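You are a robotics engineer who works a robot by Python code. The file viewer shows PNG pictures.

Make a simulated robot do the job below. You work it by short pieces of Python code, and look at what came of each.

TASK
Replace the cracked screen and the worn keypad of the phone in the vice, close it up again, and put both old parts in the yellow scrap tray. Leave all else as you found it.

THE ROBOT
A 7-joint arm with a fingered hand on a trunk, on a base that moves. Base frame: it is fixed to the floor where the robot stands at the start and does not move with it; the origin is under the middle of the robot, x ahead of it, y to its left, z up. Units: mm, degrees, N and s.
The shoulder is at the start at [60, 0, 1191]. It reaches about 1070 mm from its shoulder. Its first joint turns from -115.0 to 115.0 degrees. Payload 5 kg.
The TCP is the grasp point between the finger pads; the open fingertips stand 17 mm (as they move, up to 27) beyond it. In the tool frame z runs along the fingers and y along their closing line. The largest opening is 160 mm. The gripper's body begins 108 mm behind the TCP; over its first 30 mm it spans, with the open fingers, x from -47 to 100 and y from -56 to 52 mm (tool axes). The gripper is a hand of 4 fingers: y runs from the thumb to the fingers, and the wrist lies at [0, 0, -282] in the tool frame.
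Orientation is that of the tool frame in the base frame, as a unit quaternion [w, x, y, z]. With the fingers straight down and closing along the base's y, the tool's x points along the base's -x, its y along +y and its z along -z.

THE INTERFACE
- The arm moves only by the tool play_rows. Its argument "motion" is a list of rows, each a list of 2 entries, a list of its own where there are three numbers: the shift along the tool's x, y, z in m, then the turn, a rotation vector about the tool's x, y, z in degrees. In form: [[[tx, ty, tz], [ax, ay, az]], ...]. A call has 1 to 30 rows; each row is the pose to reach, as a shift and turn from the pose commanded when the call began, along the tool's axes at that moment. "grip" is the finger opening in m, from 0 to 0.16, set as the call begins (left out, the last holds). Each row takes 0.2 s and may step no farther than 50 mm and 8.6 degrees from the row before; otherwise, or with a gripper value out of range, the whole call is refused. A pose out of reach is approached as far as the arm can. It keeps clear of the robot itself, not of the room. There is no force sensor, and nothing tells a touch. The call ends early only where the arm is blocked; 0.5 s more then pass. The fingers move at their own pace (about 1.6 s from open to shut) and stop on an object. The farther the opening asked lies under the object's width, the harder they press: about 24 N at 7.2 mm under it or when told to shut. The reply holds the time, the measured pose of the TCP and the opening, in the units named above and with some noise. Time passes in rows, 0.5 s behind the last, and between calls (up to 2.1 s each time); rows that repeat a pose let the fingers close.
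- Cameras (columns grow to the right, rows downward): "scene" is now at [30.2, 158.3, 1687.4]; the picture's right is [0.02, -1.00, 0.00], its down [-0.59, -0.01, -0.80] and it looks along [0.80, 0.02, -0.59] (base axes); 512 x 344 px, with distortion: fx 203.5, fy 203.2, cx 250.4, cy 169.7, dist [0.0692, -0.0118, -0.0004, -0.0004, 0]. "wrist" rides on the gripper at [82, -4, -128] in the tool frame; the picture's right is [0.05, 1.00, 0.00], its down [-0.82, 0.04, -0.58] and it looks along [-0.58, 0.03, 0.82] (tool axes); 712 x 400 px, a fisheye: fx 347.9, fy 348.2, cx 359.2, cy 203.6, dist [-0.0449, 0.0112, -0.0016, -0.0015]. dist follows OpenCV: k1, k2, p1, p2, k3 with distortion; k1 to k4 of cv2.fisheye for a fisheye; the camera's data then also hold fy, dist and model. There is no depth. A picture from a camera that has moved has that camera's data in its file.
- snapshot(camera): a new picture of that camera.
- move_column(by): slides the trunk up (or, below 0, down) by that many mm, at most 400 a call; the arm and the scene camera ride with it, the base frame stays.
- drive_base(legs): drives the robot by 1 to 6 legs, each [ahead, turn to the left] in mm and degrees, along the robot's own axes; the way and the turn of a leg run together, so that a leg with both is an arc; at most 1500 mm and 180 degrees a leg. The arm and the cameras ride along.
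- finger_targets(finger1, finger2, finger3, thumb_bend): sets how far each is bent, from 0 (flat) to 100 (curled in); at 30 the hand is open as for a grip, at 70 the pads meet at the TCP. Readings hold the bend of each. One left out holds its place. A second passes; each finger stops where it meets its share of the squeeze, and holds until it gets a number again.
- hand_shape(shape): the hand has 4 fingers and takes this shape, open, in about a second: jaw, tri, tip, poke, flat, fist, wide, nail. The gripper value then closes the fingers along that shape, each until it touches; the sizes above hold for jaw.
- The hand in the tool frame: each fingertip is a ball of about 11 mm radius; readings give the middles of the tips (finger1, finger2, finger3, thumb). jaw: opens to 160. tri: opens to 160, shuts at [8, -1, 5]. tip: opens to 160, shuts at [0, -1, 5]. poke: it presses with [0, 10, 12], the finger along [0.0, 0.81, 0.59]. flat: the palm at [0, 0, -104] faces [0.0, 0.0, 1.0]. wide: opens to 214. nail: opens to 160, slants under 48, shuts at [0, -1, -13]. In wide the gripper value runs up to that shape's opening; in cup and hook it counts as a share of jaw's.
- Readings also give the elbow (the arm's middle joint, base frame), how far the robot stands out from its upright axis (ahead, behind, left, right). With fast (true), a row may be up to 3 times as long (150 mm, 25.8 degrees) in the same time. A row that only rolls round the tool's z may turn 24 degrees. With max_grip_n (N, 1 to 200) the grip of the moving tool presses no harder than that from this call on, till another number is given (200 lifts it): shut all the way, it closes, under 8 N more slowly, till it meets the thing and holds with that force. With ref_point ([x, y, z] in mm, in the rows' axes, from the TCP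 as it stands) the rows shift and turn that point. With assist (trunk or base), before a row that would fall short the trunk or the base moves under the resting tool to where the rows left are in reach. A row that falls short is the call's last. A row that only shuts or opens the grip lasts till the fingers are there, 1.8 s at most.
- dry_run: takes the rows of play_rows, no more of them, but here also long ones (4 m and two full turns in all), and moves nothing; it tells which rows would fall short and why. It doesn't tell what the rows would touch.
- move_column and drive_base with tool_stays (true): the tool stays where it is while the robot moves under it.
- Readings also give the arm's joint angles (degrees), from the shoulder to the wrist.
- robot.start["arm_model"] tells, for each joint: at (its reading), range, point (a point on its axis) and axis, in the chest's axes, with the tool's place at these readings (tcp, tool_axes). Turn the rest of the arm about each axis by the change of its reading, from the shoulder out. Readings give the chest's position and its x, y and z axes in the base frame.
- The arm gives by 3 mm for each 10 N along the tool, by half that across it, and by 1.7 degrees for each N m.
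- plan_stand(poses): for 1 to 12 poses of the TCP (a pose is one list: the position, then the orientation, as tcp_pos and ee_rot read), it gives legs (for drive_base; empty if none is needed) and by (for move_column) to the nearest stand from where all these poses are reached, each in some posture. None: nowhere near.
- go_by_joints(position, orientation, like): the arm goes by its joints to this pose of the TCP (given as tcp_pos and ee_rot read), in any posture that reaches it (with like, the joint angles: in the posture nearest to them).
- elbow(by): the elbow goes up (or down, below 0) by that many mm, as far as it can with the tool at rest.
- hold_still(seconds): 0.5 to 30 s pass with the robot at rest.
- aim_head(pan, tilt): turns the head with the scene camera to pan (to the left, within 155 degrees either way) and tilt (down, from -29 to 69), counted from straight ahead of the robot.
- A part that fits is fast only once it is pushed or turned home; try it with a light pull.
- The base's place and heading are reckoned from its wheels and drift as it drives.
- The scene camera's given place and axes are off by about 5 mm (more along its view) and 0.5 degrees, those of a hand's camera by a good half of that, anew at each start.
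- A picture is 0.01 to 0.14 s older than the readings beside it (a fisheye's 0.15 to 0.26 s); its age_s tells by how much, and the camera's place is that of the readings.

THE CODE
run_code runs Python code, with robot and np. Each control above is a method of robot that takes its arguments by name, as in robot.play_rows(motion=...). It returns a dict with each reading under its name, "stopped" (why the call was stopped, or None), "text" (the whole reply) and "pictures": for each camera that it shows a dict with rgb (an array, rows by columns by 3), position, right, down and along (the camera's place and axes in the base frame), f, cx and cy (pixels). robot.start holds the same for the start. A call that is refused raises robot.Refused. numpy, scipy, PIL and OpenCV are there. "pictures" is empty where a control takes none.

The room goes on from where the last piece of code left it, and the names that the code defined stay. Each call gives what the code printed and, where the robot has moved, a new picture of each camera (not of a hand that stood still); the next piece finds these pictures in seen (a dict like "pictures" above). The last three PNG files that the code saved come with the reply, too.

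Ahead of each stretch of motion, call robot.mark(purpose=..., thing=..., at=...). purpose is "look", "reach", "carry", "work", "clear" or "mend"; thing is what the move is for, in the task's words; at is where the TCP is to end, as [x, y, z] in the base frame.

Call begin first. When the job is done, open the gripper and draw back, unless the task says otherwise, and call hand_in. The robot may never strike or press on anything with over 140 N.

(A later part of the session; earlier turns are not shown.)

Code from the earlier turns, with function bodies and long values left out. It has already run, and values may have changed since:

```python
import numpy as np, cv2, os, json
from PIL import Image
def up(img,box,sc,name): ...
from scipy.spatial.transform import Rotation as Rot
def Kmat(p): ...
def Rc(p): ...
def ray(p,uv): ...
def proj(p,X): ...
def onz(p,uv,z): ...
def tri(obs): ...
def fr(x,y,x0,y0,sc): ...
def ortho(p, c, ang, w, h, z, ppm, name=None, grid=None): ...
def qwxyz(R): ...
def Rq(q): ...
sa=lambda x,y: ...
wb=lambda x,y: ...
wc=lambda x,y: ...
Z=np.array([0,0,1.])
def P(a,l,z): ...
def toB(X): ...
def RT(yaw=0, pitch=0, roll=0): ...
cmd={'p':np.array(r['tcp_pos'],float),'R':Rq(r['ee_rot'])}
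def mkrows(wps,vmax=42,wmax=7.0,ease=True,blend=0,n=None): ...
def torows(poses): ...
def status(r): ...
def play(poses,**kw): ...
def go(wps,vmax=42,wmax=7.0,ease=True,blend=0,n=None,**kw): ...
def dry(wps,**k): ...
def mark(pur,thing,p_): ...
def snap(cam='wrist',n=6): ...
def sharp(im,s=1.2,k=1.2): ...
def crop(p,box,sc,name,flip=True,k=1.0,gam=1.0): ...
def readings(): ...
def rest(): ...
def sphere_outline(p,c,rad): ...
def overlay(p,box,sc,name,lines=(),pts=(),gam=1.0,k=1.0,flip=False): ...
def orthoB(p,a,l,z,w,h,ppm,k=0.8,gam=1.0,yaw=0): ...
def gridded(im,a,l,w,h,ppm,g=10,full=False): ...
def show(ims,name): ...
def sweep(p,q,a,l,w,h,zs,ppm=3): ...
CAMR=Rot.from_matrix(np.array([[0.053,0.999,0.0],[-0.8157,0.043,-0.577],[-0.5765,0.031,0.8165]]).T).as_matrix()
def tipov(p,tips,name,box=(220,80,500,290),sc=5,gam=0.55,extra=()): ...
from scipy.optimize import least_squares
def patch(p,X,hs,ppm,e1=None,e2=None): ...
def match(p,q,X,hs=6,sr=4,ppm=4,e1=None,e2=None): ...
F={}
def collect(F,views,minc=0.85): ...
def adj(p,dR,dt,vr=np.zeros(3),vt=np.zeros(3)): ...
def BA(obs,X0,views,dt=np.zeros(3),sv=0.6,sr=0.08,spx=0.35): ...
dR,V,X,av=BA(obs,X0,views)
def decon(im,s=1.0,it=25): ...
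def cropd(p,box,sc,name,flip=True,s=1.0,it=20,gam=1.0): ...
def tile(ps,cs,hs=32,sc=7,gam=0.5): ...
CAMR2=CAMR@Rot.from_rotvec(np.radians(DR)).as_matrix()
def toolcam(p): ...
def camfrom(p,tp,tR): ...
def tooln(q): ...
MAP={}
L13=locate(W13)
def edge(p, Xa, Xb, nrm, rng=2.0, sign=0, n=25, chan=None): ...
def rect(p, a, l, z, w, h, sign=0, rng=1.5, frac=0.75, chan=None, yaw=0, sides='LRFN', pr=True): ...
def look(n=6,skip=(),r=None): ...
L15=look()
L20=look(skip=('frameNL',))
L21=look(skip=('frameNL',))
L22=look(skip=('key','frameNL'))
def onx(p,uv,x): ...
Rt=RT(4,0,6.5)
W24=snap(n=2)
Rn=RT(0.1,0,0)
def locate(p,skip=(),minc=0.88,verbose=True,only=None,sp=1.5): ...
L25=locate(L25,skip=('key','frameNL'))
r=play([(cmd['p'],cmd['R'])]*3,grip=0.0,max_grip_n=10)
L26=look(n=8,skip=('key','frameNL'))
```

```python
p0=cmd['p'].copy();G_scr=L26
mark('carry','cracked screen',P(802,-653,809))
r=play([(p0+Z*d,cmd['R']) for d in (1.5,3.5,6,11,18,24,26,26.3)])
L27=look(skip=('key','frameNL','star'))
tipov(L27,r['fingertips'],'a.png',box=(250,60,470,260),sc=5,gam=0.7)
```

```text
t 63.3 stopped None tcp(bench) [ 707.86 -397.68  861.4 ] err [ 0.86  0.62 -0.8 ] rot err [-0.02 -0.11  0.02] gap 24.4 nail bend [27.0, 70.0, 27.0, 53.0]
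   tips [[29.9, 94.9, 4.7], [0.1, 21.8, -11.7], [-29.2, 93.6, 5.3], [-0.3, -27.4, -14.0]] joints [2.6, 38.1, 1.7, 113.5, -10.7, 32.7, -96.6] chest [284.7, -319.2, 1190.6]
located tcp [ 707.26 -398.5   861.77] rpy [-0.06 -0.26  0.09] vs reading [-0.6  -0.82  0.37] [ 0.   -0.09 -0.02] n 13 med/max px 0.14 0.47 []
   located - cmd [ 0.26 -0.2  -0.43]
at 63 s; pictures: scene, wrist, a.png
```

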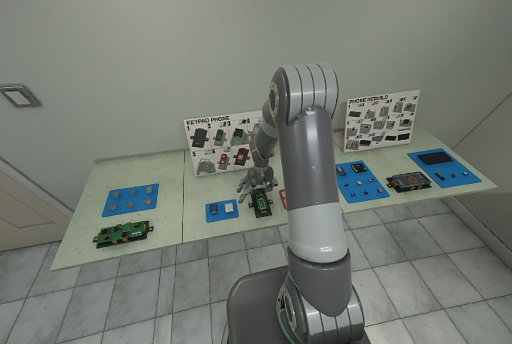

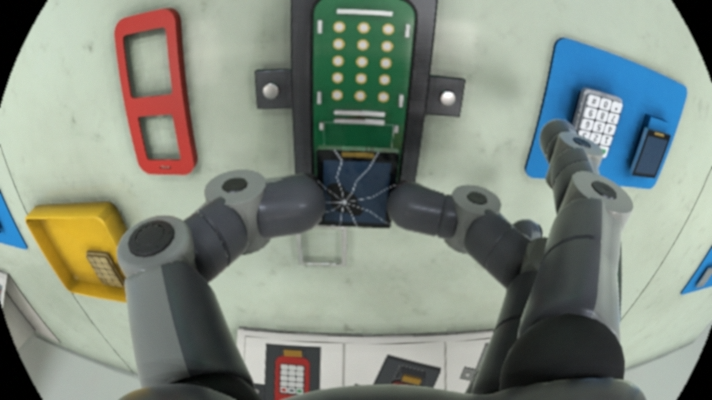

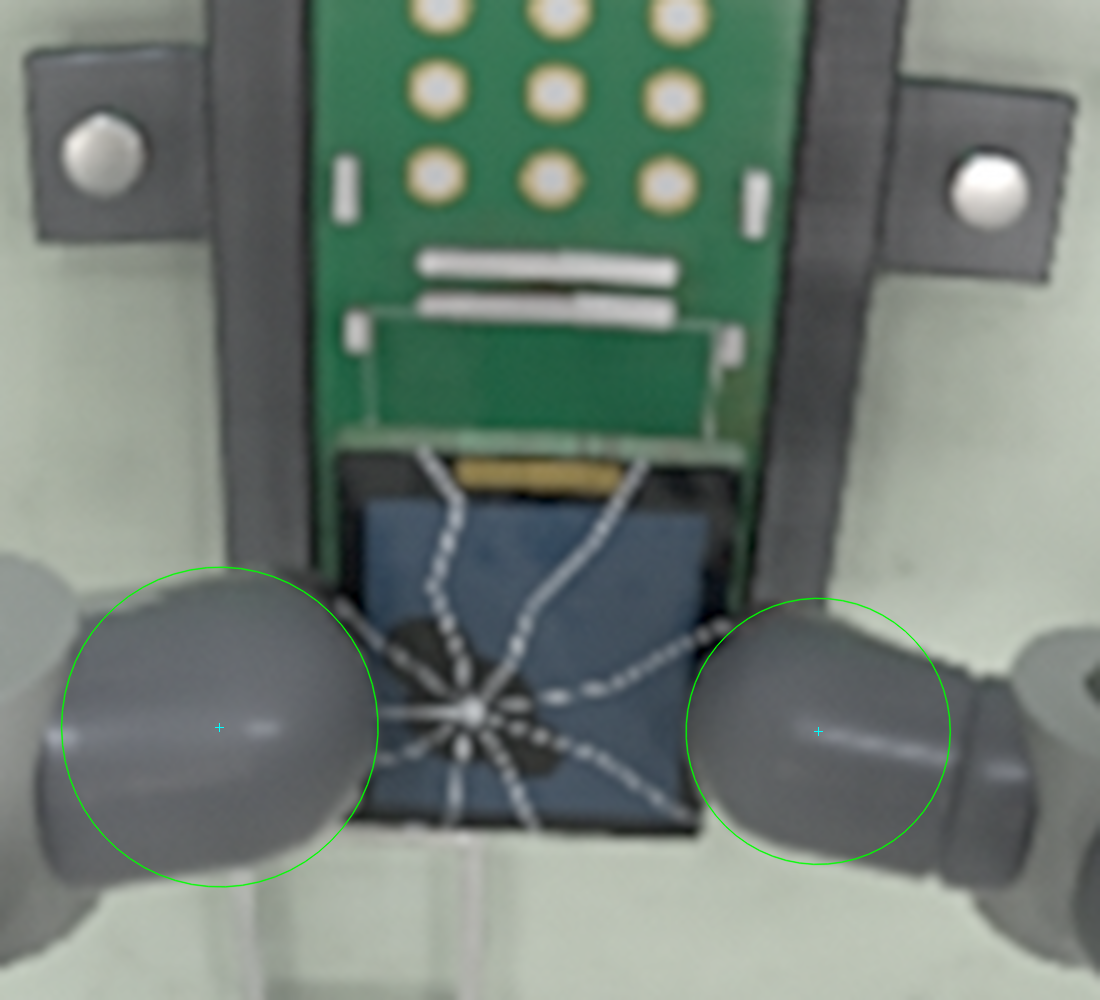

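```python
rows=mkrows([(P(755,-525,868),RT(2,0,3)),(P(801,-656,856),Rt),(P(801,-656,823),Rt)],vmax=40,blend=0.6)
rows+=[(P(801,-656,z),Rt) for z in (815,811.5,810)]
r=play(rows)
W28=snap(n=2);Image.fromarray(W28['rgb']).save('a.png')
mark('clear','cracked screen',P(801,-656,850))
r=play([(cmd['p'],cmd['R'])]*2,grip=0.034)
```

```text
t 66.4 stopped None tcp(bench) [ 801.88 -656.18  809.7 ] err [ 0.88 -0.18 -0.3 ] rot err [-0.18 -0.09 -0.11] gap 24.2 nail bend [27.0, 70.0, 27.0, 53.0]
   tips [[29.9, 94.9, 4.7], [0.1, 21.8, -11.7], [-29.2, 93.6, 5.3], [-0.3, -27.4, -14.0]] joints [31.8, 60.8, 7.1, 75.8, -15.5, 54.7, -134.8] chest [284.7, -319.3, 1190.7]
t 67.9 stopped None tcp(bench) [ 801.82 -656.05  809.9 ] err [ 0.82 -0.05 -0.1 ] rot err [-0.18 -0.09 -0.11] gap 33.9 nail bend [3.0, 66.0, 2.0, 52.0]
   tips [[30.0, 124.1, -13.8], [0.2, 27.9, -12.5], [-29.9, 123.3, -14.5], [0.1, -30.2, -14.2]] joints [31.7, 60.8, 7.1, 75.8, -15.5, 54.8, -134.8] chest [284.7, -319.3, 1190.7]
at 68 s; pictures: scene, wrist, a.png
```

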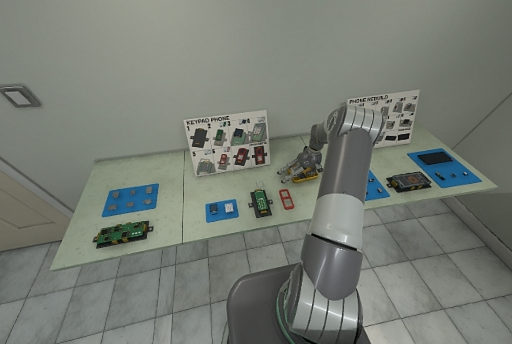

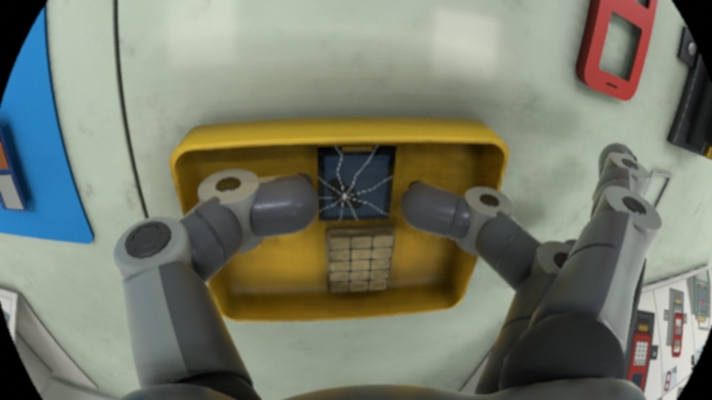

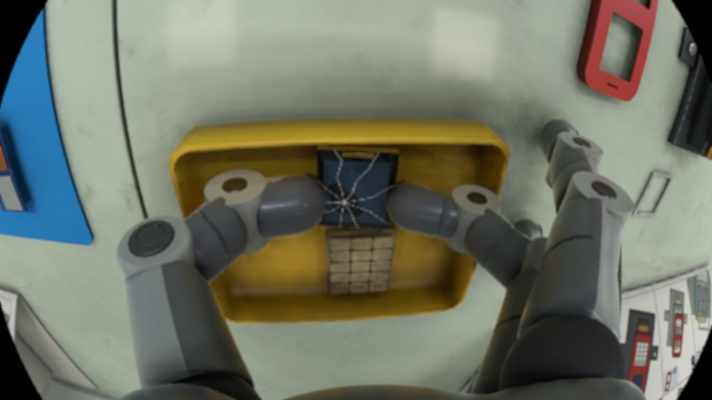

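```python
ims=[gridded(orthoB(v,690,-205,812,140,80,5),690,-205,140,80,5,10) for v in (av['5'],av['11'],L27,L13)]
Image.fromarray(np.vstack([np.hstack(ims[:2]),np.hstack(ims[2:])])).save('a.png')
```

```text
at 68 s; pictures: a.png
```

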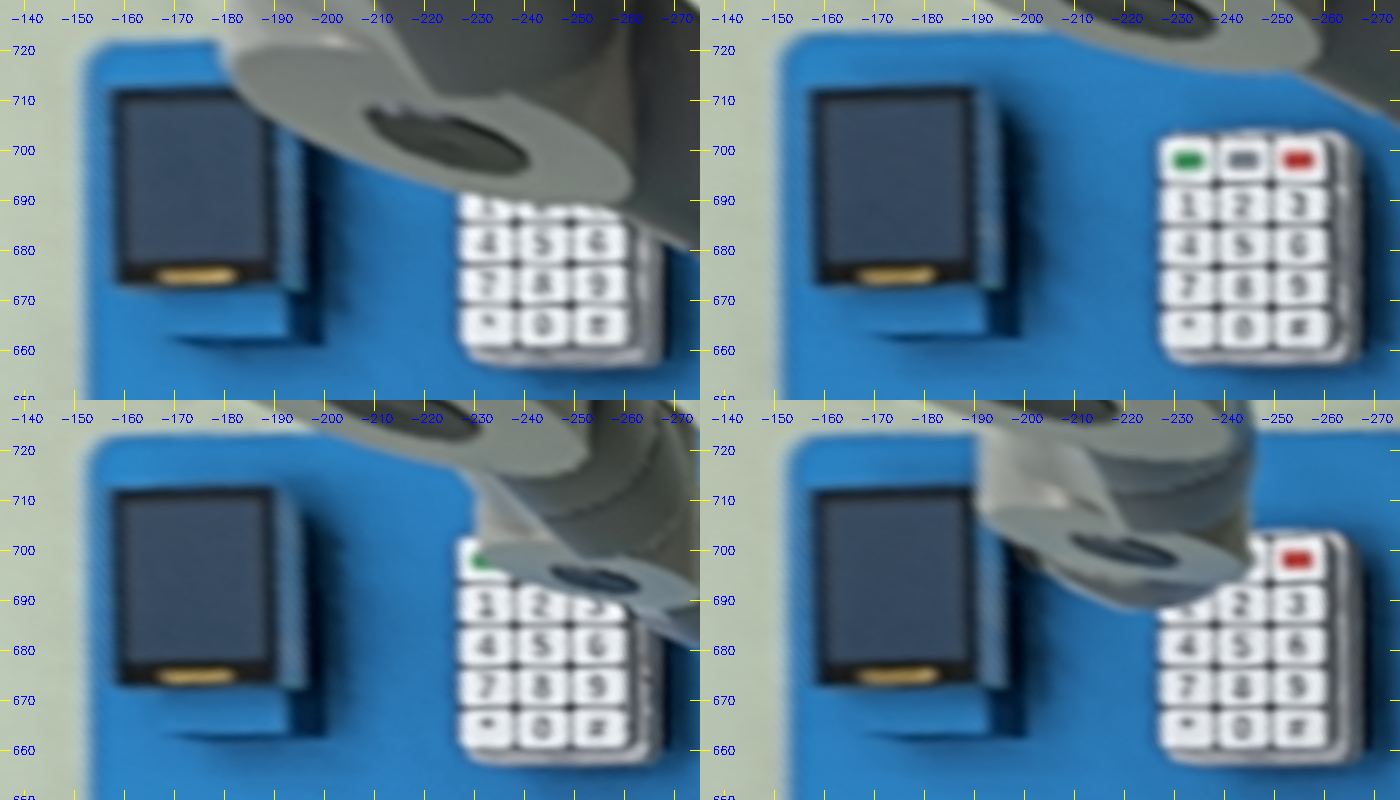

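```python
mark('reach','new screen',P(692.5,-172,811))
Rn=RT(0.2,0,0)
rows=mkrows([(P(801,-656,852),Rt),(P(775,-560,876),RT(2.8,0,4.5)),(P(705,-240,872),Rn),(P(692.5,-172,858),Rn),(P(692.5,-172,838),Rn)],vmax=44,blend=0.5)
rows+=[(P(692.5,-172,837.7),Rn)]
r=play(rows[:4]);
r=play(rows[4:],grip=0.040) if False else r
```

```text
t 69.2 stopped None tcp(bench) [ 774.38 -559.85  874.3 ] err [-0.52 -1.53 -0.34] rot err [ 0.16 -0.26  0.27] gap 33.9 nail bend [2.0, 66.0, 2.0, 52.0]
   tips [[29.8, 124.0, -15.0], [0.2, 27.9, -12.5], [-29.9, 123.3, -14.5], [0.1, -30.2, -14.2]] joints [23.9, 46.3, 6.3, 93.9, -13.0, 48.3, -123.7] chest [284.7, -319.8, 1190.8]
at 69 s; pictures: scene, wrist
```

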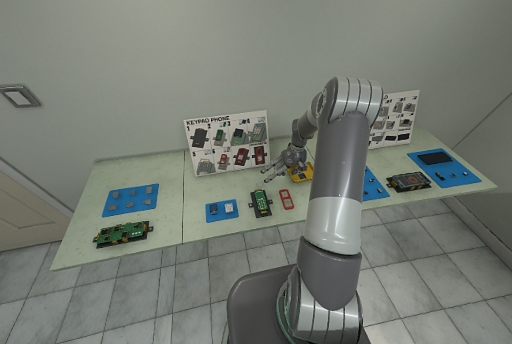

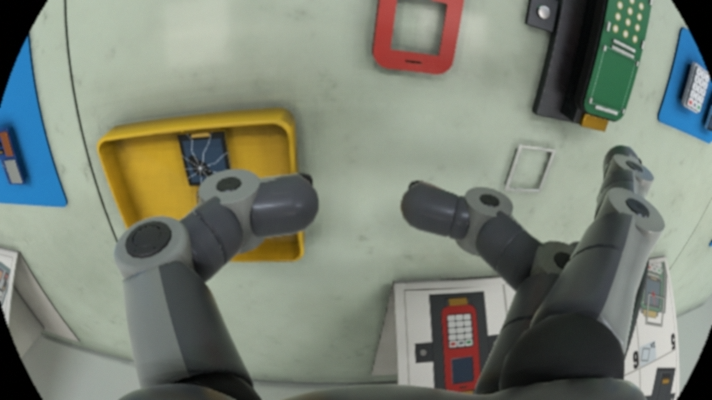

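```python
W29=snap(n=6);W29['rd']=r
r=play(rows[4:],grip=0.040)
L30=look(n=8,skip=('key','frameNL','star'))
show([gridded(orthoB(L30,690,-205,812,140,80,9),690,-205,140,80,9,5)],'a.png')
```

```text
t 72.1 stopped None tcp(bench) [ 694.1 -170.9  837.4] err [ 1.6  1.1 -0.3] rot err [0.25 0.07 0.03] gap 37.6 nail bend [2.0, 64.0, 2.0, 50.0]
   tips [[29.8, 124.0, -15.0], [0.3, 30.9, -10.5], [-29.9, 123.3, -14.5], [0.3, -32.0, -13.3]] joints [-23.0, 44.2, 1.4, 105.9, -10.4, 34.6, -72.7] chest [284.5, -318.0, 1191.0]
located tcp [ 693.67 -172.26  836.71] rpy [0.28 0.06 0.14] vs reading [-0.44 -1.36 -0.69] [ 0.04  0.03 -0.01] n 5 med/max px 0.66 2.90 ['tabL', 'mnr']
   located - cmd [ 1.17 -0.26 -0.99]
at 72 s; pictures: scene, wrist, a.png
```

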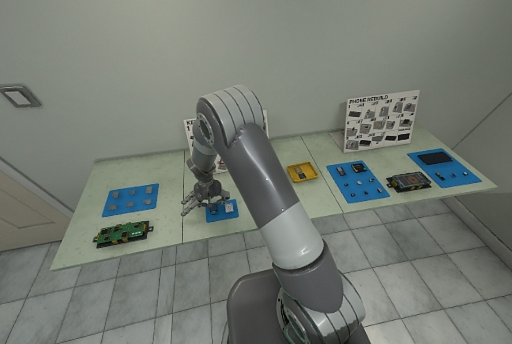

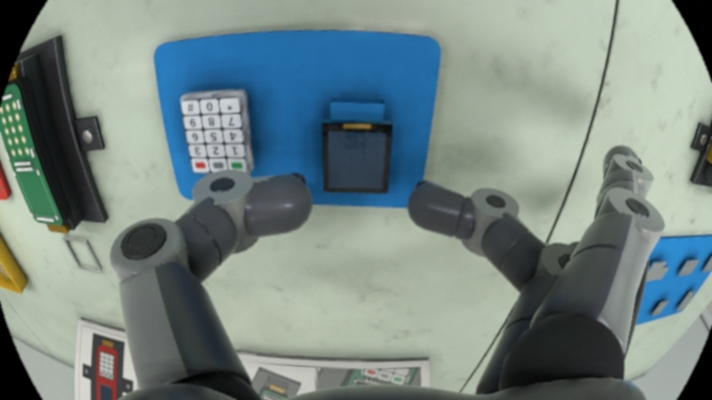

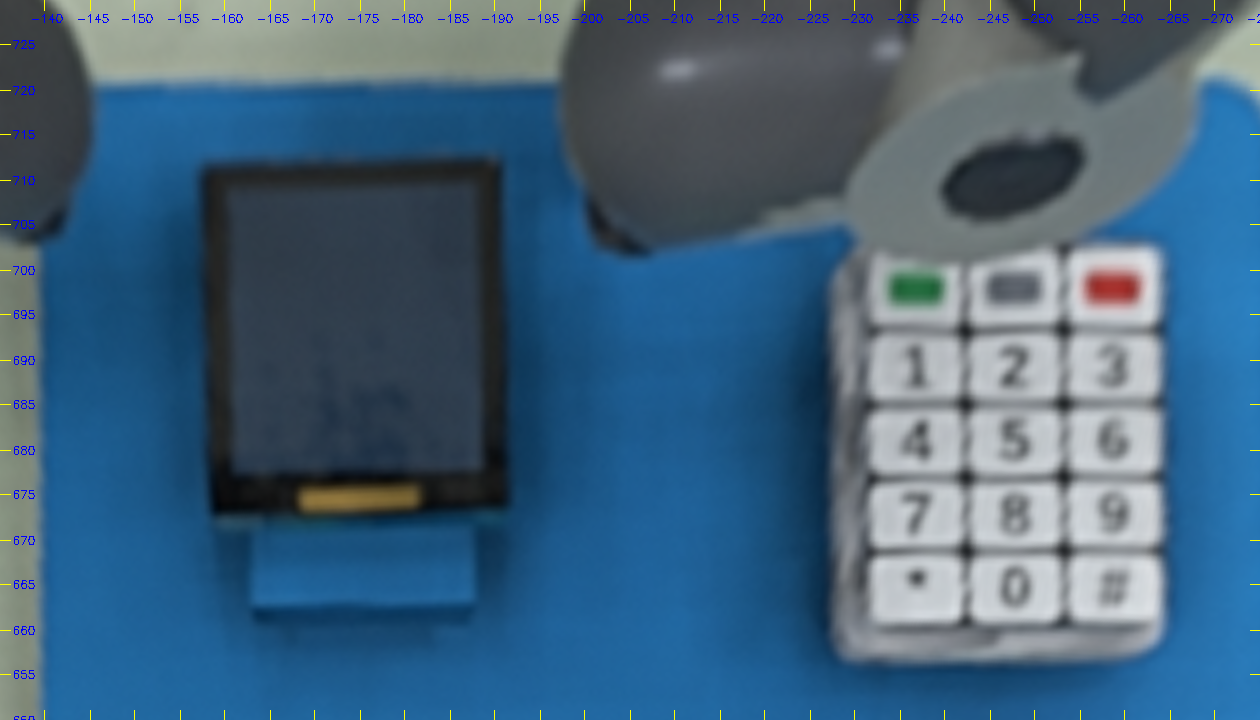

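```python
L29=locate(W29,skip=('key','frameNL','star'))
V2={'2':av['2'],'4':av['4'],'5':av['5'],'6':av['6'],'8':av['8'],'10':av['10'],'11':av['11'],'12':av['12'],'13':L13,'15':L15,'21':L21,'22':L22,'26':L26,'27':L27,'29':L29,'30':L30}
allv=list(V2)
F2={}
oldk=['4','5','6','10','11','12','13','15','21']
for n in F:
    if n.startswith('key'): F2[n]=tuple(toB(X[n]))+(4,'12',[v for v in oldk if v!='12'])
F2['star']=tuple(toB(X['star']))+(6,'12',['4','5','6','11','13','15','21','26'])
for i,a in enumerate((640.8,648.8,656.8,664.8,673.2)):
    for j,l in enumerate((-389.8,-400.4,-411)):
        F2['dome%d%d'%(i,j)]=(a,l,833,3.8,'27',['26','29','30']+(['22'] if i==0 else []))
for i,a in enumerate((667.2,675.2,683.2,691.3)):
    for j,l in enumerate((-240.7,-251.5)):
        F2['nk%d%d'%(i,j)]=(a,l,815.2,4.5,'30',['2','5','6','8','11','12','13','15','26','27'])
for n,c in (('nkr',(695.6,-256.7)),('nkg',(695.6,-235.5))): F2[n]=c+(815.2,4.5,'30',['2','10','11','12','13','15','26'])
F2['ntab']=(674.6,-175,812,7,'30',['2','4','5','6','8','11','12','13','15','26','27'])
for n in ('mnl','mnr','mfl','mfr','spot1','spot2','spot3','vnl','orgL','orgR'): F2[n]=tuple(toB(X[n]))+(F[n][3],F[n][4],[v for v in allv if v!=F[n][4]])
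for n,c in (('ribn',(633.95,-412)),('ribn2',(633.95,-389.9))): F2[n]=c+(834.3,2.5,'27',['10','11','12','13','15','21','22','26'])
for n,c in (('scrR',(683,-449.8)),('scrL',(683,-348))): F2[n]=c+(803,6,'12',[v for v in allv if v!='12'])
obs2,X02=collect(F2,V2,0.88)
dR2,VV,X2,av2=BA(obs2,X02,V2,sv=0.6,sr=0.08,spx=0.3)
print('dR',dR2)
for v in VV: print(v,VV[v][:3],toB(VV[v][3:]))
for n in X2:
    e=[(w,np.round(np.linalg.norm(proj(av2[w],X2[n])-uv),1)) for m,w,uv in obs2 if m==n]
    print(n,toB(X2[n]),' '.join('%s:%.1f'%t for t in e))
```

```text
located tcp [ 774.4  -560.73  872.35] rpy [ 4.65 -0.11  2.94] vs reading [ 0.02 -0.88 -1.95] [-0.03 -0.01  0.01] n 1 med/max px 0.06 0.06 []
Traceback (most recent call last):
  File "code50", line 18, in <module>
    for n in ('mnl','mnr','mfl','mfr','spot1','spot2','spot3','vnl','orgL','orgR'): F2[n]=tuple(toB(X[n]))+(F[n][3],F[n][4],[v for v in allv if v!=F[n][4]])
                                                                                                    ~^^^
KeyError: 'mfr'
at 72 s; pictures: none, as the robot has not moved
```

```python
for n in ('mnl','mnr','mfl','spot1','spot2','spot3','vnl','orgL','orgR'): F2[n]=tuple(toB(X[n]))+(F[n][3],F[n][4],[v for v in allv if v!=F[n][4]])
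for n,c in (('ribn',(633.95,-412)),('ribn2',(633.95,-389.9))): F2[n]=c+(834.3,2.5,'27',['10','11','12','13','15','21','22','26'])
for n,c in (('scrR',(683,-449.8)),('scrL',(683,-348))): F2[n]=c+(803,6,'12',[v for v in allv if v!='12'])
obs2,X02=collect(F2,V2,0.88)
dR2,VV,X2,av2=BA(obs2,X02,V2,sv=0.6,sr=0.08,spx=0.3)
print('dR',dR2)
for v in VV: print(v,VV[v][:3],toB(VV[v][3:]))
for n in X2:
    e=[(w,np.round(np.linalg.norm(proj(av2[w],X2[n])-uv),1)) for m,w,uv in obs2 if m==n]
    print(n,toB(X2[n]),' '.join('%s:%.1f'%t for t in e))
```

```text
dR [ 0.07 -0.17 -0.  ]
2 [-0.01  0.01  0.01] [-0.14  0.26  0.06]
4 [ 0.03 -0.    0.01] [ 0.01  0.09 -0.1 ]
5 [-0.01  0.03 -0.01] [ 0.12  0.05 -0.1 ]
6 [ 0.03 -0.01  0.  ] [-0.06 -0.06 -0.11]
8 [-0.    0.02 -0.01] [ 0.08  0.09 -0.2 ]
10 [-0.01 -0.01 -0.06] [-0.38  0.06  0.24]
11 [-0.07 -0.01 -0.  ] [0.04 0.25 0.03]
12 [-0.04  0.03  0.02] [ 0.14  0.11 -0.02]
13 [ 0.02 -0.    0.02] [-0.01 -0.05 -0.22]
15 [0.01 0.02 0.03] [-0.   -0.11 -0.09]
21 [ 0.03 -0.02  0.  ] [-0.19 -0.04 -0.04]
22 [ 0.   -0.05 -0.02] [-0.22  0.18 -0.21]
26 [0.04 0.03 0.03] [-0.05 -0.22 -0.04]
27 [ 0.02 -0.    0.  ] [-0.07 -0.13 -0.25]
29 [-0.   -0.01  0.01] [ 0.98 -0.36  0.31]
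30 [-0.06 -0.02 -0.04] [-0.04 -0.2   0.92]
key00 [ 644.05 -395.39  839.52] 12:0.0 4:0.1 5:0.1 6:0.1 10:0.1 11:0.1 13:0.1 15:0.0 21:0.3
key01 [ 644.1  -406.39  839.54] 12:0.1 4:0.2 5:0.1 6:0.1 10:0.1 11:0.1 13:0.1 15:0.1 21:0.3
key10 [ 652.07 -395.38  839.49] 12:0.0 4:0.1 5:0.1 6:0.1 10:0.1 11:0.1 13:0.0 15:0.0 21:0.1
key11 [ 651.98 -406.34  839.5 ] 12:0.1 4:0.1 5:0.1 6:0.0 10:0.1 11:0.0 13:0.1 15:0.0 21:0.1
key20 [ 660.28 -395.35  839.46] 12:0.1 4:0.1 5:0.1 6:0.1 10:0.1 11:0.1 13:0.1 15:0.1 21:0.2
key21 [ 660.26 -406.41  839.47] 12:0.0 4:0.1 5:0.0 6:0.1 10:0.1 11:0.1 13:0.1 15:0.0 21:0.2
key30 [ 668.37 -395.38  839.54] 12:0.2 4:0.2 5:0.3 6:0.1 10:0.1 11:0.1 13:0.1 15:0.0 21:0.2
key31 [ 668.2  -406.41  839.51] 12:0.1 4:0.1 5:0.1 6:0.1 10:0.0 11:0.0 13:0.2 15:0.1 21:0.2
star [ 713.69 -405.73  836.41] 12:0.0 4:0.1 6:0.2 11:0.0 13:0.0 15:0.1 21:0.1
dome00 [ 640.63 -390.29  832.7 ] 27:0.0 26:0.1 30:0.1 22:0.1
dome01 [ 640.65 -400.9   832.64] 27:0.1 26:0.1 30:0.1 22:0.2
dome02 [ 640.57 -411.5   832.88] 27:0.0 26:0.0 22:0.1
dome10 [ 648.63 -390.28  832.54] 27:0.0 26:0.1 29:0.4 30:0.1
dome11 [ 648.6  -400.91  832.54] 27:0.0 26:0.0 30:0.0
dome12 [ 648.62 -411.54  832.43] 27:0.0 26:0.0
dome20 [ 656.66 -390.31  832.53] 27:0.0 26:0.0 29:0.0 30:0.0
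dome21 [ 656.62 -400.91  832.57] 27:0.0 26:0.0 29:0.0 30:0.0
dome22 [ 656.51 -411.49  833.07] 27:0.0 26:0.0
dome30 [ 664.64 -390.33  832.53] 27:0.0 26:0.1 29:0.1 30:0.0
dome31 [ 664.63 -400.94  832.57] 27:0.0 26:0.1 29:0.1 30:0.1
dome32 [ 664.58 -411.53  832.69] 27:0.0 26:0.0 29:0.1
dome40 [ 672.99 -390.39  832.58] 27:0.1 26:0.1 29:0.3 30:0.1
dome41 [ 673.   -400.94  832.57] 27:0.1 26:0.1 29:0.2 30:0.1
dome42 [ 672.96 -411.56  832.7 ] 27:0.1 26:0.1 29:0.2
nk00 [ 667.18 -241.97  815.36] 30:0.0 5:0.0 6:0.1 8:0.0 11:0.0 12:0.1 13:0.1 15:0.0 26:0.1 27:0.0
nk01 [ 667.18 -252.83  815.42] 30:0.0 5:0.1 6:0.1 8:0.0 11:0.0 12:0.1 13:0.1 15:0.0 26:0.1 27:0.1
nk10 [ 675.26 -241.97  815.39] 30:0.0 5:0.1 6:0.1 8:0.1 11:0.0 12:0.1 13:0.0 15:0.0 26:0.0 27:0.0
nk11 [ 675.2  -252.84  815.41] 30:0.0 5:0.1 8:0.1 11:0.1 12:0.0 13:0.1 15:0.0 26:0.0 27:0.1
nk20 [ 683.25 -241.98  815.4 ] 30:0.0 8:0.0 11:0.0 13:0.0 27:0.0
nk21 [ 683.26 -252.85  815.44] 30:0.0 11:0.1 12:0.0 13:0.0 27:0.0
nk30 [ 691.48 -242.03  815.33] 30:0.1 11:0.1
nk31 [ 691.42 -252.91  815.35] 30:0.0 11:0.1 12:0.1 13:0.0
nkr [ 695.8  -258.14  815.39] 30:0.1 11:0.0 12:0.1 13:0.1
ntab [ 674.94 -175.91  811.34] 30:0.2 4:0.1 5:0.1 6:0.2 8:0.1 11:0.1 12:0.2 13:0.3 15:0.1 26:0.2 27:0.2
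mnl [ 634.   -136.4   799.48] 12:0.2 2:0.2 4:0.0 5:0.1 6:0.1 8:0.1 11:0.2 13:0.2 15:0.1 21:0.1 22:0.0 26:1.0 27:0.0 30:0.3
mnr [ 632.95 -280.51  798.37] 12:0.1 2:0.2 4:0.2 5:0.1 6:0.1 8:0.0 10:0.8 11:0.1 13:0.2 15:0.1 22:0.5 26:0.1 27:0.2 29:0.6 30:0.3
mfl [ 728.45 -138.95  801.25] 12:0.2 2:0.1 5:0.2 6:0.1 8:0.0 11:0.1 13:0.1 15:0.1 21:0.6 22:0.1 26:0.0 27:0.1
spot1 [ 639.79 -586.39  797.96] 4:0.1 2:0.1 5:0.0 6:0.1 8:0.1 11:0.1 12:0.0 13:0.0 15:0.1 21:0.2 22:0.1 26:0.0 27:0.1
spot2 [ 691.8  -622.49  798.36] 4:0.1 2:0.1 5:0.1 6:0.1 8:0.0 10:0.1 11:0.2 12:0.1 13:0.1 15:0.1 21:0.3 22:0.1 26:0.1 27:0.0
spot3 [ 909.26 -403.39  797.33] 4:0.1 5:0.0 6:0.0 8:0.2 11:0.1 12:0.2 13:0.2 15:0.2 21:0.1 22:0.1 26:0.1 27:0.2
vnl [ 610.16 -362.97  803.98] 5:0.1 2:0.6 4:0.2 6:0.1 8:0.1 10:1.2 21:0.7 22:0.5
orgL [ 618.69 -389.22  823.53] 5:0.2 4:0.3 6:0.1 8:0.2 21:0.8 22:1.0
orgR [ 618.55 -413.01  823.02] 5:0.0 4:0.2 6:0.3 8:0.1 21:0.3 22:0.3
ribn [ 633.71 -412.43  834.23] 27:0.1 10:0.0 11:0.1 12:0.1 13:0.0 15:0.1 21:0.6 22:0.4 26:0.2
ribn2 [ 633.75 -390.46  834.23] 27:0.2 10:0.1 11:0.3 12:0.0 13:0.3 15:0.2 21:0.1 22:0.4 26:0.2
scrR [ 682.13 -449.97  804.69] 12:0.1 4:0.3 5:0.1 6:0.1 8:0.1 11:0.2 13:0.3 15:0.1 22:0.6 26:0.1 27:0.2 29:0.3
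scrL [ 682.81 -348.76  803.01] 12:0.1 4:0.1 5:0.1 11:0.2 13:0.1 15:0.3 22:0.4 26:0.2 27:0.1 30:0.1
at 72 s; pictures: none, as the robot has not moved
```

```python
CAMR2=CAMR2@Rot.from_rotvec(np.radians(dR2)).as_matrix()
for v in av2.values(): v['tp'],v['tR']=tooln(v)
MAP={n:(X2[n],F2[n][3],[av2[w] for m,w,uv in obs2 if m==n]) for n in X2 if not n.startswith('org')}
L25=locate(L25,skip=('key',));L20=locate(L20)
BL=(-0.3,0,1)
for z in (835.5,836.5):
    print('old active area');
    for v in (av2['26'],av2['21'],L25): rect(v,709,-400.9,z,28,32,-1,rng=1.3,frac=0.6,chan=BL)
    print('old tab')
    for v in (av2['26'],av2['21'],L25): rect(v,689.8,-400.9,z,13.5,2.8,-1,rng=1.0,frac=0.5,chan=(1,0,-0.5))
for z in (811.3,):
    print('new active area')
    for v in (av2['30'],av2['11'],av2['27'],av2['26']): rect(v,693.6,-175.4,z,28,32,-1,rng=1.3,frac=0.8,chan=BL,yaw=1.2)
    print('new outer')
    for v in (av2['30'],av2['11']): rect(v,692.4,-175.4,z,33.5,39,+1,rng=1.3,frac=0.8,chan=(0,0.3,1),yaw=1.2)
    print('new tab')
    for v in (av2['30'],av2['11'],av2['27']): rect(v,674.9,-175.9,z,13.5,2.8,-1,rng=1.0,frac=0.5,chan=(1,0,-0.5),yaw=1.2)
print(toB(av2['30']['tp']),toB(av2['30']['tp']-cmd['p']),toB(av2['26']['tp']),toB(av2['21']['tp']))
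```

```text
located tcp [ 708.75 -402.13  860.42] rpy [-0.2  -0.3  -0.01] vs reading [ 0.83 -3.46  1.52] [-0.04 -0.09 -0.13] n 35 med/max px 0.07 0.61 []
Traceback (most recent call last):
  File "code52", line 5, in <module>
    L25=locate(L25,skip=('key',));L20=locate(L20)
                                      ~~~~~~^^^^^
  File "code43", line 3, in locate
    rd=p['rd'];tR0=Rot.from_matrix(np.stack([Rq(rd['ee_rot']),Rc(p)@CAMR.T])).mean().as_matrix() if 'tp' not in p else p['tR0']
                                                                                                                       ~^^^^^^^
KeyError: 'tR0'
at 72 s; pictures: none, as the robot has not moved
```

```python
L20['tR0']=Rq(L20['rd']['ee_rot']);L20=locate(L20)
BL=(-0.3,0,1)
for z in (835.5,836.5):
    print('old active area');
    for v in (av2['26'],av2['21'],L25): rect(v,709,-400.9,z,28,32,-1,rng=1.3,frac=0.6,chan=BL)
    print('old tab')
    for v in (av2['26'],av2['21'],L25): rect(v,689.8,-400.9,z,13.5,2.8,-1,rng=1.0,frac=0.5,chan=(1,0,-0.5))
for z in (811.3,):
    print('new active area')
    for v in (av2['30'],av2['11'],av2['27'],av2['26']): rect(v,693.6,-175.4,z,28,32,-1,rng=1.3,frac=0.8,chan=BL,yaw=1.2)
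    print('new outer')
    for v in (av2['30'],av2['11']): rect(v,692.4,-175.4,z,33.5,39,+1,rng=1.3,frac=0.8,chan=(0,0.3,1),yaw=1.2)
    print('new tab')
    for v in (av2['30'],av2['11'],av2['27']): rect(v,674.9,-175.9,z,13.5,2.8,-1,rng=1.0,frac=0.5,chan=(1,0,-0.5),yaw=1.2)
print(toB(av2['30']['tp']),toB(av2['30']['tp']-cmd['p']),toB(av2['26']['tp']),toB(av2['21']['tp']))
```

```text
located tcp [ 657.15 -398.77  837.84] rpy [0.11 0.02 0.45] vs reading [0.7  1.04 1.64] [-0.11  0.06  0.08] n 21 med/max px 0.18 0.50 []
old active area
  z 835.5 a 709.74 l -401.22 w 27.39 h 32.32 yaw 0.81 {'L': (13.37, -2.87), 'R': (14.01, 7.01), 'F': (16.9, -0.02), 'N': (15.42, -0.88)}
  z 835.5 a 709.77 l -401.15 w 28.20 h 32.10 yaw 0.37 {'L': (13.85, 1.12), 'R': (14.35, 0.35), 'F': (16.82, 1.23), 'N': (15.28, -1.24)}
  z 835.5 a 709.40 l -401.32 w 28.24 h 32.32 yaw -0.36 {'L': (13.7, -0.13), 'R': (14.54, -0.04), 'F': (16.56, 0.12), 'N': (15.76, -1.38)}
old tab
  z 835.5 a 690.56 l -401.53 w 13.30 h 2.52 yaw 1.43 {'L': (6.02, 0.29), 'R': (7.28, 3.72), 'F': (2.02, 0.74), 'N': (0.51, 0.96)}
  z 835.5 a 690.40 l -401.27 w 12.96 h 2.75 yaw 0.57 {'L': (6.11, 6.12), 'R': (6.85, -3.19), 'F': (1.98, -1.68), 'N': (0.77, 1.04)}
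  z 835.5 a 690.29 l -401.52 w 13.09 h 2.43 yaw 2.62 {'L': (5.93, -0.4), 'R': (7.17, 8.55), 'F': (1.71, 0.93), 'N': (0.73, 1.4)}
old active area
  z 836.5 a 709.19 l -401.23 w 27.14 h 32.30 yaw 1.04 {'L': (13.24, -2.68), 'R': (13.9, 7.13), 'F': (16.34, 0.02), 'N': (15.96, -0.33)}
  z 836.5 a 708.80 l -401.14 w 27.98 h 31.99 yaw 0.44 {'L': (13.75, 0.95), 'R': (14.23, 0.22), 'F': (15.8, 2.38), 'N': (16.19, -1.78)}
  z 836.5 a 708.86 l -401.35 w 28.05 h 32.11 yaw -0.22 {'L': (13.57, 0.01), 'R': (14.48, 0.0), 'F': (15.91, 0.11), 'N': (16.2, -0.99)}
old tab
  z 836.5 a 690.21 l -401.51 w 13.18 h 2.37 yaw 1.94 {'L': (5.98, -0.73), 'R': (7.2, 6.04), 'F': (1.59, 0.52), 'N': (0.77, 1.94)}
  z 836.5 a 689.69 l -401.17 w 13.04 h 2.89 yaw 5.79 {'L': (6.24, 19.47), 'R': (6.79, 5.5), 'F': (1.34, -2.65), 'N': (1.55, 0.84)}
  z 836.5 a 689.90 l -401.12 w 13.68 h 2.37 yaw 25.21 {'L': (6.62, 82.96), 'R': (7.06, 14.96), 'F': (1.28, 1.02), 'N': (1.09, 1.9)}
new active area
  z 811.3 a 693.97 l -175.46 w 28.05 h 32.07 yaw 1.20 {'L': (13.96, 0.87), 'R': (14.09, 1.14), 'F': (16.4, 2.08), 'N': (15.67, 0.7)}
  z 811.3 a 693.80 l -175.17 w 26.46 h 31.58 yaw 1.26 {'L': (13.46, 1.02), 'R': (13.0, 1.15), 'F': (15.99, 1.8), 'N': (15.59, 1.07)}
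  z 811.3 a 693.76 l -175.19 w 26.38 h 31.72 yaw 1.24 {'L': (13.4, 1.12), 'R': (12.98, 1.33), 'F': (16.02, 1.45), 'N': (15.7, 1.07)}
  z 811.3 a 693.81 l -174.99 w 26.53 h 31.81 yaw 1.44 {'L': (13.67, 1.56), 'R': (12.86, 1.26), 'F': (16.12, 1.53), 'N': (15.69, 1.4)}
new outer
  z 811.3 a 692.69 l -175.37 w 33.82 h 40.13 yaw 1.51 {'L': (16.94, 1.21), 'R': (16.88, 1.21), 'F': (20.35, 1.46), 'N': (19.78, 2.17)}
  z 811.3 a 692.45 l -174.84 w 33.22 h 40.39 yaw 1.83 {'L': (17.17, 1.11), 'R': (16.05, 0.98), 'F': (20.26, 1.4), 'N': (20.13, 3.83)}
new tab
  z 811.3 a 674.95 l -175.83 w 13.42 h 2.72 yaw 1.51 {'L': (6.78, 3.08), 'R': (6.64, -0.89), 'F': (1.41, 1.97), 'N': (1.31, 1.87)}
  z 811.3 a 674.83 l -175.52 w 13.69 h 3.15 yaw -0.40 {'L': (7.23, 17.52), 'R': (6.47, -22.26), 'F': (1.51, 1.1), 'N': (1.64, 2.05)}
  z 811.3 a 674.81 l -175.45 w 13.60 h 2.93 yaw 2.75 {'L': (7.26, -7.74), 'R': (6.35, 16.45), 'F': (1.38, 1.27), 'N': (1.55, 1.02)}
[ 693.63 -172.65  837.62] [ 1.13 -0.65 -0.08] [ 707.18 -398.87  835.91] [ 657.35 -398.76  836.64]
at 72 s; pictures: none, as the robot has not moved
```

```python
SK=['key','star']
Rs=RT(1.3,0,-0.2)
r=go([(P(691.5,-172.6,811.0),Rs)],vmax=9)
r=play([(cmd['p'],cmd['R'])]*3,grip=0.0,max_grip_n=10)
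L31=look(n=8,skip=SK+['ntab'])
tipov(L31,r['fingertips'],'a.png',box=(250,100,470,260),sc=6,gam=0.7)
rect(L31,693.97,-175.46,811.3,28,32,-1,rng=1.5,frac=0.6,chan=BL,yaw=1.2)
```

```text
t 73.4 stopped None tcp(bench) [ 692.62 -170.88  811.9 ] err [1.12 1.72 0.9 ] rot err [ 0.46  0.19 -0.01] gap 37.6 nail bend [2.0, 64.0, 2.0, 50.0]
   tips [[29.8, 124.0, -15.0], [0.3, 30.9, -10.5], [-29.9, 123.3, -14.5], [0.3, -32.0, -13.3]] joints [-22.8, 47.4, 1.6, 105.2, -10.3, 31.7, -72.4] chest [284.5, -318.0, 1191.0]
t 75.3 stopped None tcp(bench) [ 692.58 -170.98  811.9 ] err [1.08 1.62 0.9 ] rot err [ 0.46  0.19 -0.01] gap 24.8 nail bend [20.0, 70.0, 18.0, 53.0]
   tips [[30.1, 103.4, 1.7], [0.5, 22.2, -12.0], [-30.8, 105.2, -0.7], [-0.2, -27.6, -13.8]] joints [-22.8, 47.4, 1.6, 105.2, -10.3, 31.7, -72.4] chest [284.5, -318.0, 1191.0]
located tcp [ 692.65 -173.26  810.66] rpy [0.18 0.13 1.17] vs reading [ 0.07 -2.28 -1.24] [ 0.   -0.03 -0.07] n 11 med/max px 0.14 0.67 []
   located - cmd [ 1.15 -0.66 -0.34]
  z 811.3 a 694.12 l -175.26 w 27.25 h 32.24 yaw 1.89 {'L': (13.82, -1.75), 'R': (13.43, 7.87), 'F': (16.27, 0.26), 'N': (15.97, 1.16)}
at 75 s; pictures: scene, wrist, a.png
```

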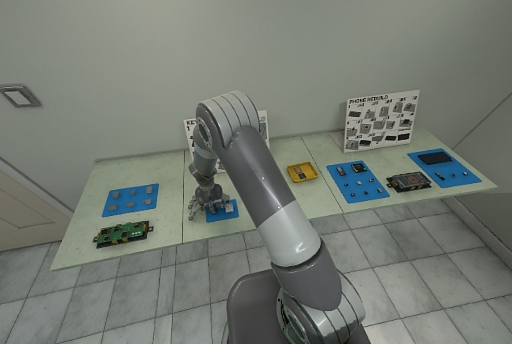

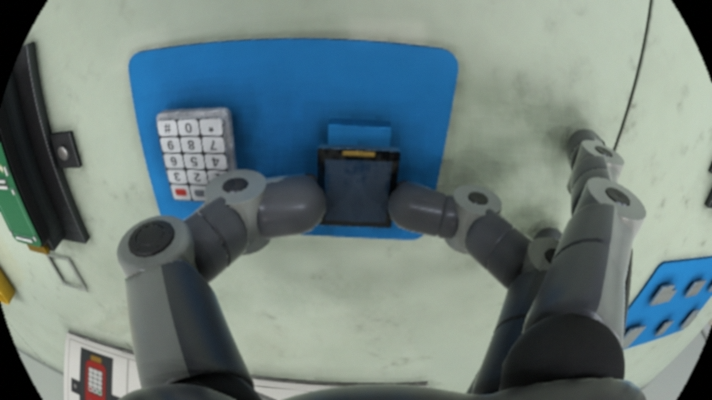

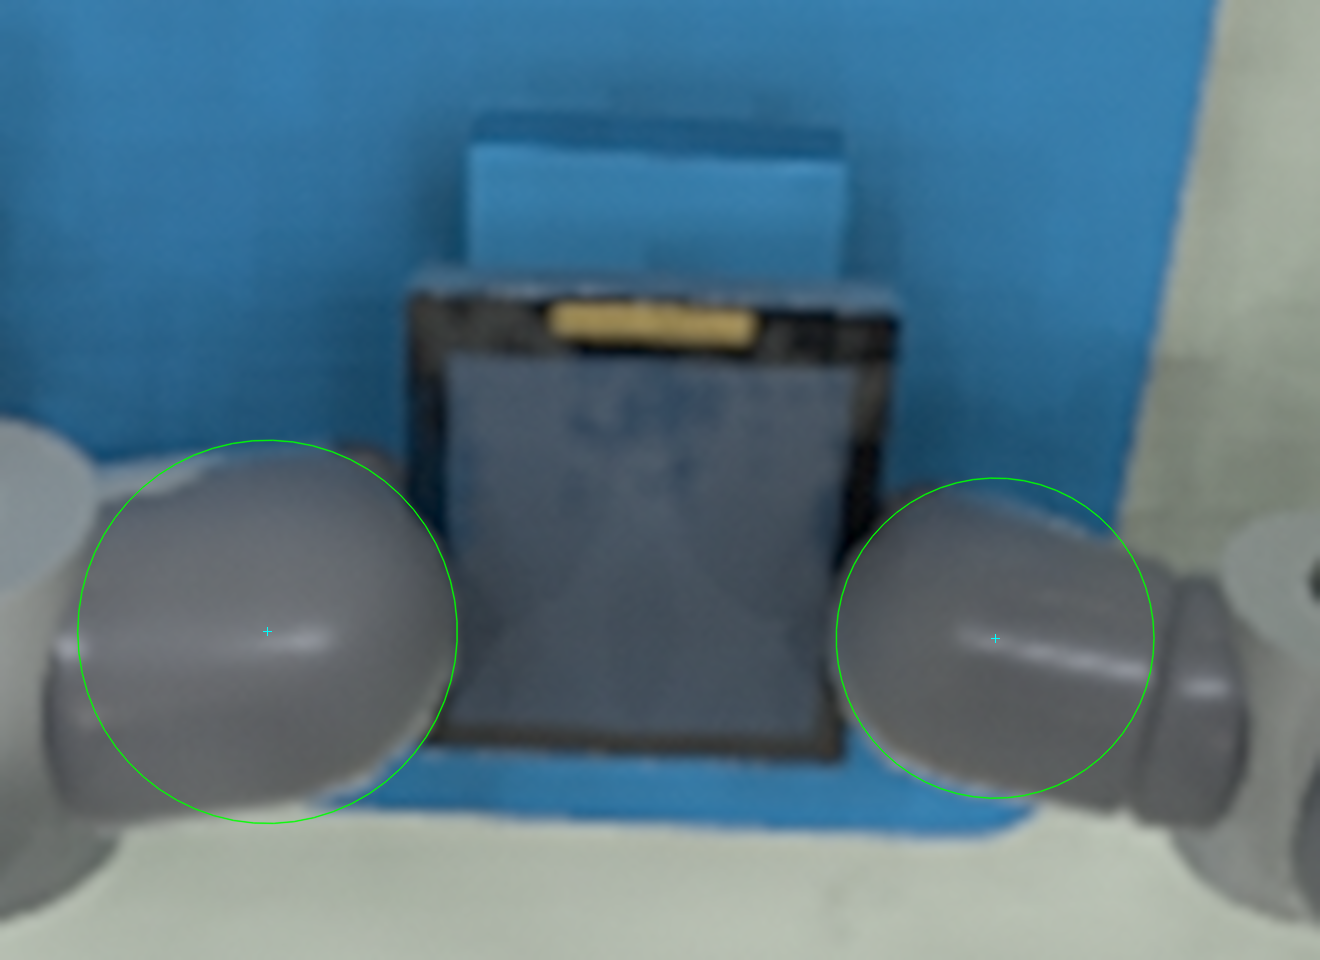

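```python
mark('carry','new screen',P(707.5,-398.9,835.7))
Rn=RT(0.0,0,0);p0=cmd['p'].copy()
rows=[(p0+Z*d,Rs) for d in (3,9,17)]
cmd_save=dict(cmd);cmd['p']=rows[-1][0]
rows+=mkrows([(P(694,-185,862),Rs),(P(705,-370,868),Rn),(P(707.2,-398.5,858),Rn)],vmax=36,blend=0.5,ease=False)
cmd.update(cmd_save)
rows+=[(P(707.2,-398.5,z),Rn) for z in (850,845,844,843.9)]
r=play(rows)
L32=look(n=8,skip=SK+['ntab'])
overlay(L32,(280,90,430,250),7,'a.png',gam=0.7)
show([gridded(orthoB(v,707,-400.9,834.2,50,60,12,k=1.2,gam=0.8),707,-400.9,50,60,12,5) for v in (L25,av2['27'])],'b.png')
```

```text
t 78.4 stopped None tcp(bench) [ 707.1  -399.43  843.  ] err [-0.1  -0.93 -0.9 ] rot err [ 0.11 -0.02  0.01] gap 24.8 nail bend [27.0, 70.0, 27.0, 53.0]
   tips [[29.8, 94.1, 3.8], [0.5, 22.2, -12.0], [-29.9, 94.3, 5.2], [-0.2, -27.6, -13.8]] joints [2.9, 40.6, 1.9, 113.0, -10.4, 30.7, -95.9] chest [284.7, -318.2, 1191.1]
located tcp [ 707.09 -398.42  844.1 ] rpy [ 0.11 -0.06 -0.01] vs reading [-0.01  1.01  1.1 ] [ 0.02 -0.03  0.02] n 31 med/max px 0.07 0.37 []
   located - cmd [-0.11  0.08  0.2 ]
at 78 s; pictures: scene, wrist, a.png, b.png
```

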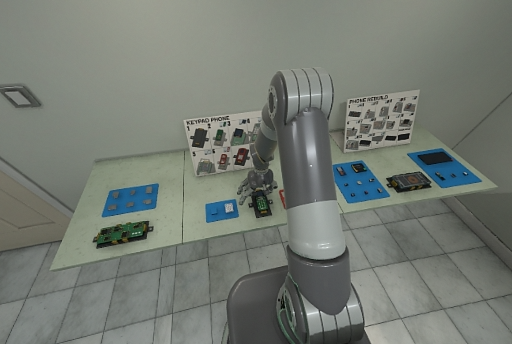

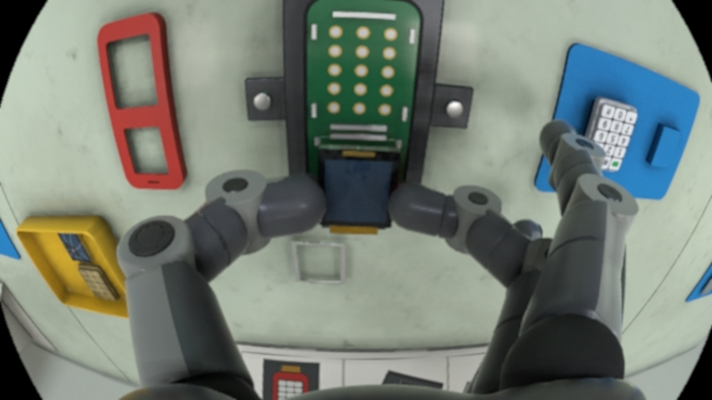

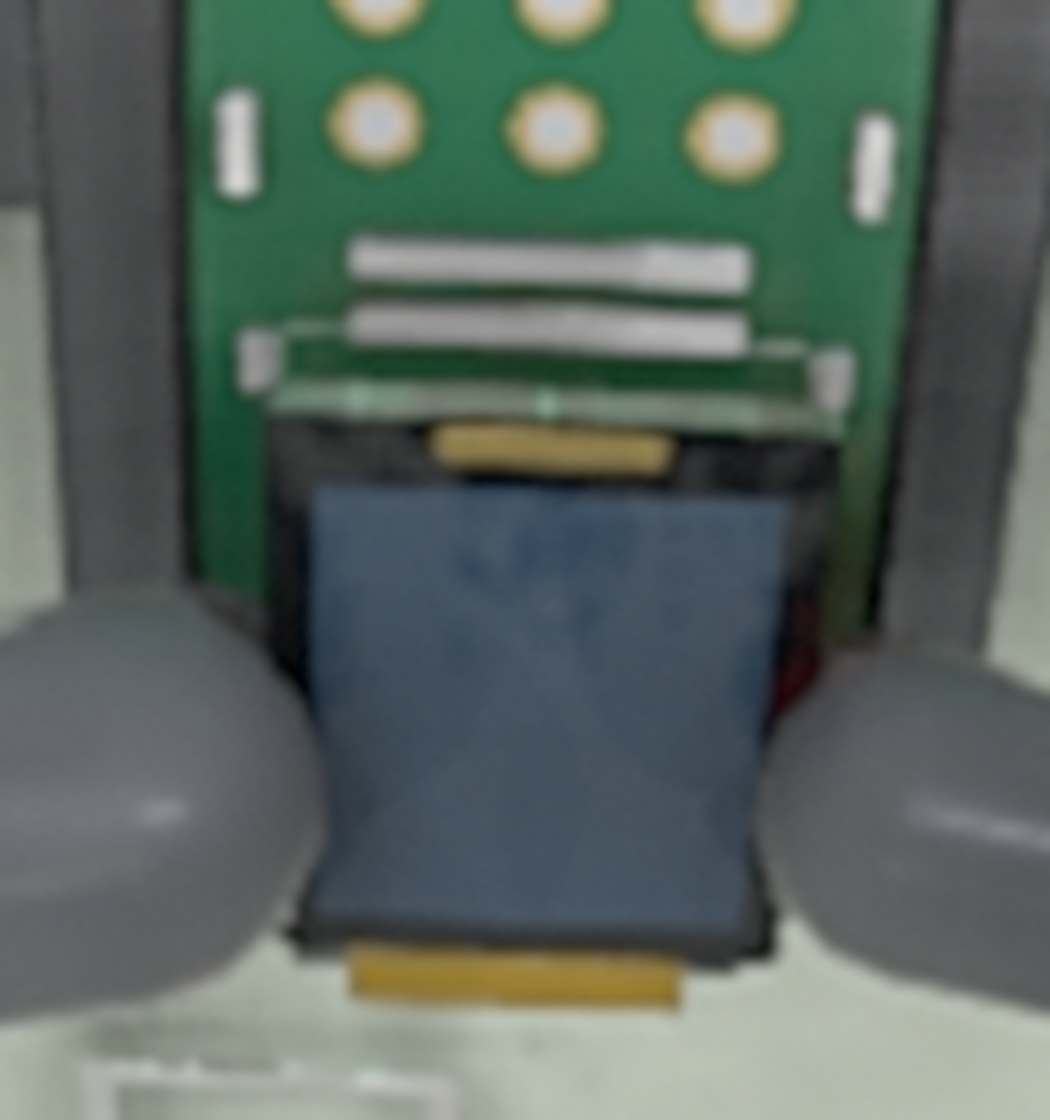

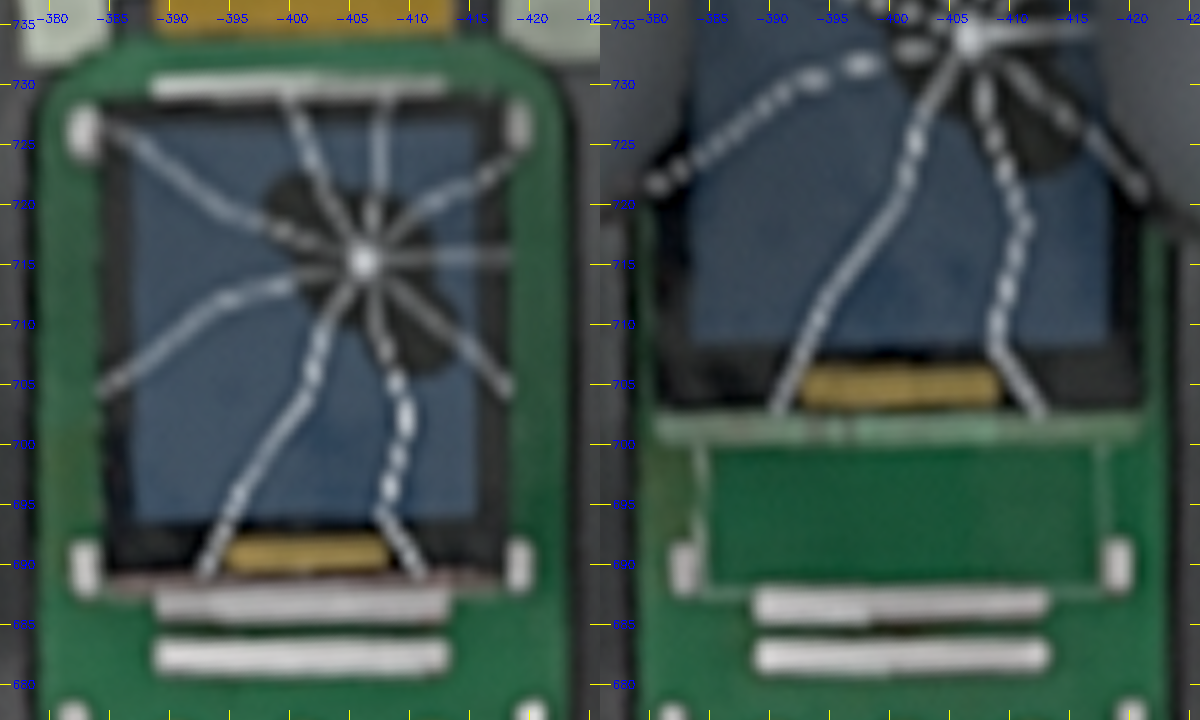

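```python
def scr(v,z,a,l,yaw=0):
    o=rect(v,a,l,z,28,32,-1,rng=1.2,frac=0.8,chan=BL,yaw=yaw,sides='FN',pr=False)
    o2=rect(v,o['a']-9.5,l,z,28,12,-1,rng=1.2,frac=0.9,chan=BL,yaw=yaw,sides='LR',pr=False)
    o3=rect(v,o['a']+13.5,l,z,28,4,-1,rng=1.2,frac=0.9,chan=BL,yaw=yaw,sides='LR',pr=False)
    print('z %.1f a %.2f h %.2f yawFN %.2f %.2f | near l %.2f w %.2f | far l %.2f w %.2f'%(z,o['a'],o['h'],o['o']['F'][1]+yaw,o['o']['N'][1]+yaw,o2['l'],o2['w'],o3['l'],o3['w']))
scr(L31,811.3,694.1,-175.3,1.2)
scr(L32,844.74,708.55,-400.45)
scr(av2['26'],836.3,708.95,-401.2)
tA=toolcam(L31);tB=toolcam(L32)
for n,Xt in (('tab',(17.3,-2.2,-0.6)),('corner',(14.5,-16,-0.6)),('corner2',(14.5,12,-0.6)),('far',(-17.4,10,-0.6))):
    print(n,match(tA,tB,np.array(Xt),3.5 if n!='tab' else 7,2,8,np.array([1.,0,0]),np.array([0,1.,0])))
```

```text
z 811.3 a 694.12 h 32.14 yawFN 0.73 1.50 | near l -175.60 w 28.13 | far l -174.85 w 27.50
z 844.7 a 708.74 h 32.40 yawFN 0.03 0.62 | near l -400.60 w 28.19 | far l -400.29 w 27.72
z 836.3 a 709.33 h 32.28 yawFN -0.31 -0.18 | near l -401.49 w 28.49 | far l -401.01 w 27.70
tab (0.5910099744796753, array([358.36, 153.9 ]), array([-0.03, -0.02]))
corner (0.9344314336776733, array([324.54, 158.52]), array([ 0.01, -0.11]))
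corner2 (0.8049757480621338, array([392.97, 161.23]), array([0.13, 0.29]))
far (0.5710186958312988, array([381.71, 222.25]), array([-0.28,  0.28]))
at 78 s; pictures: none, as the robot has not moved
```

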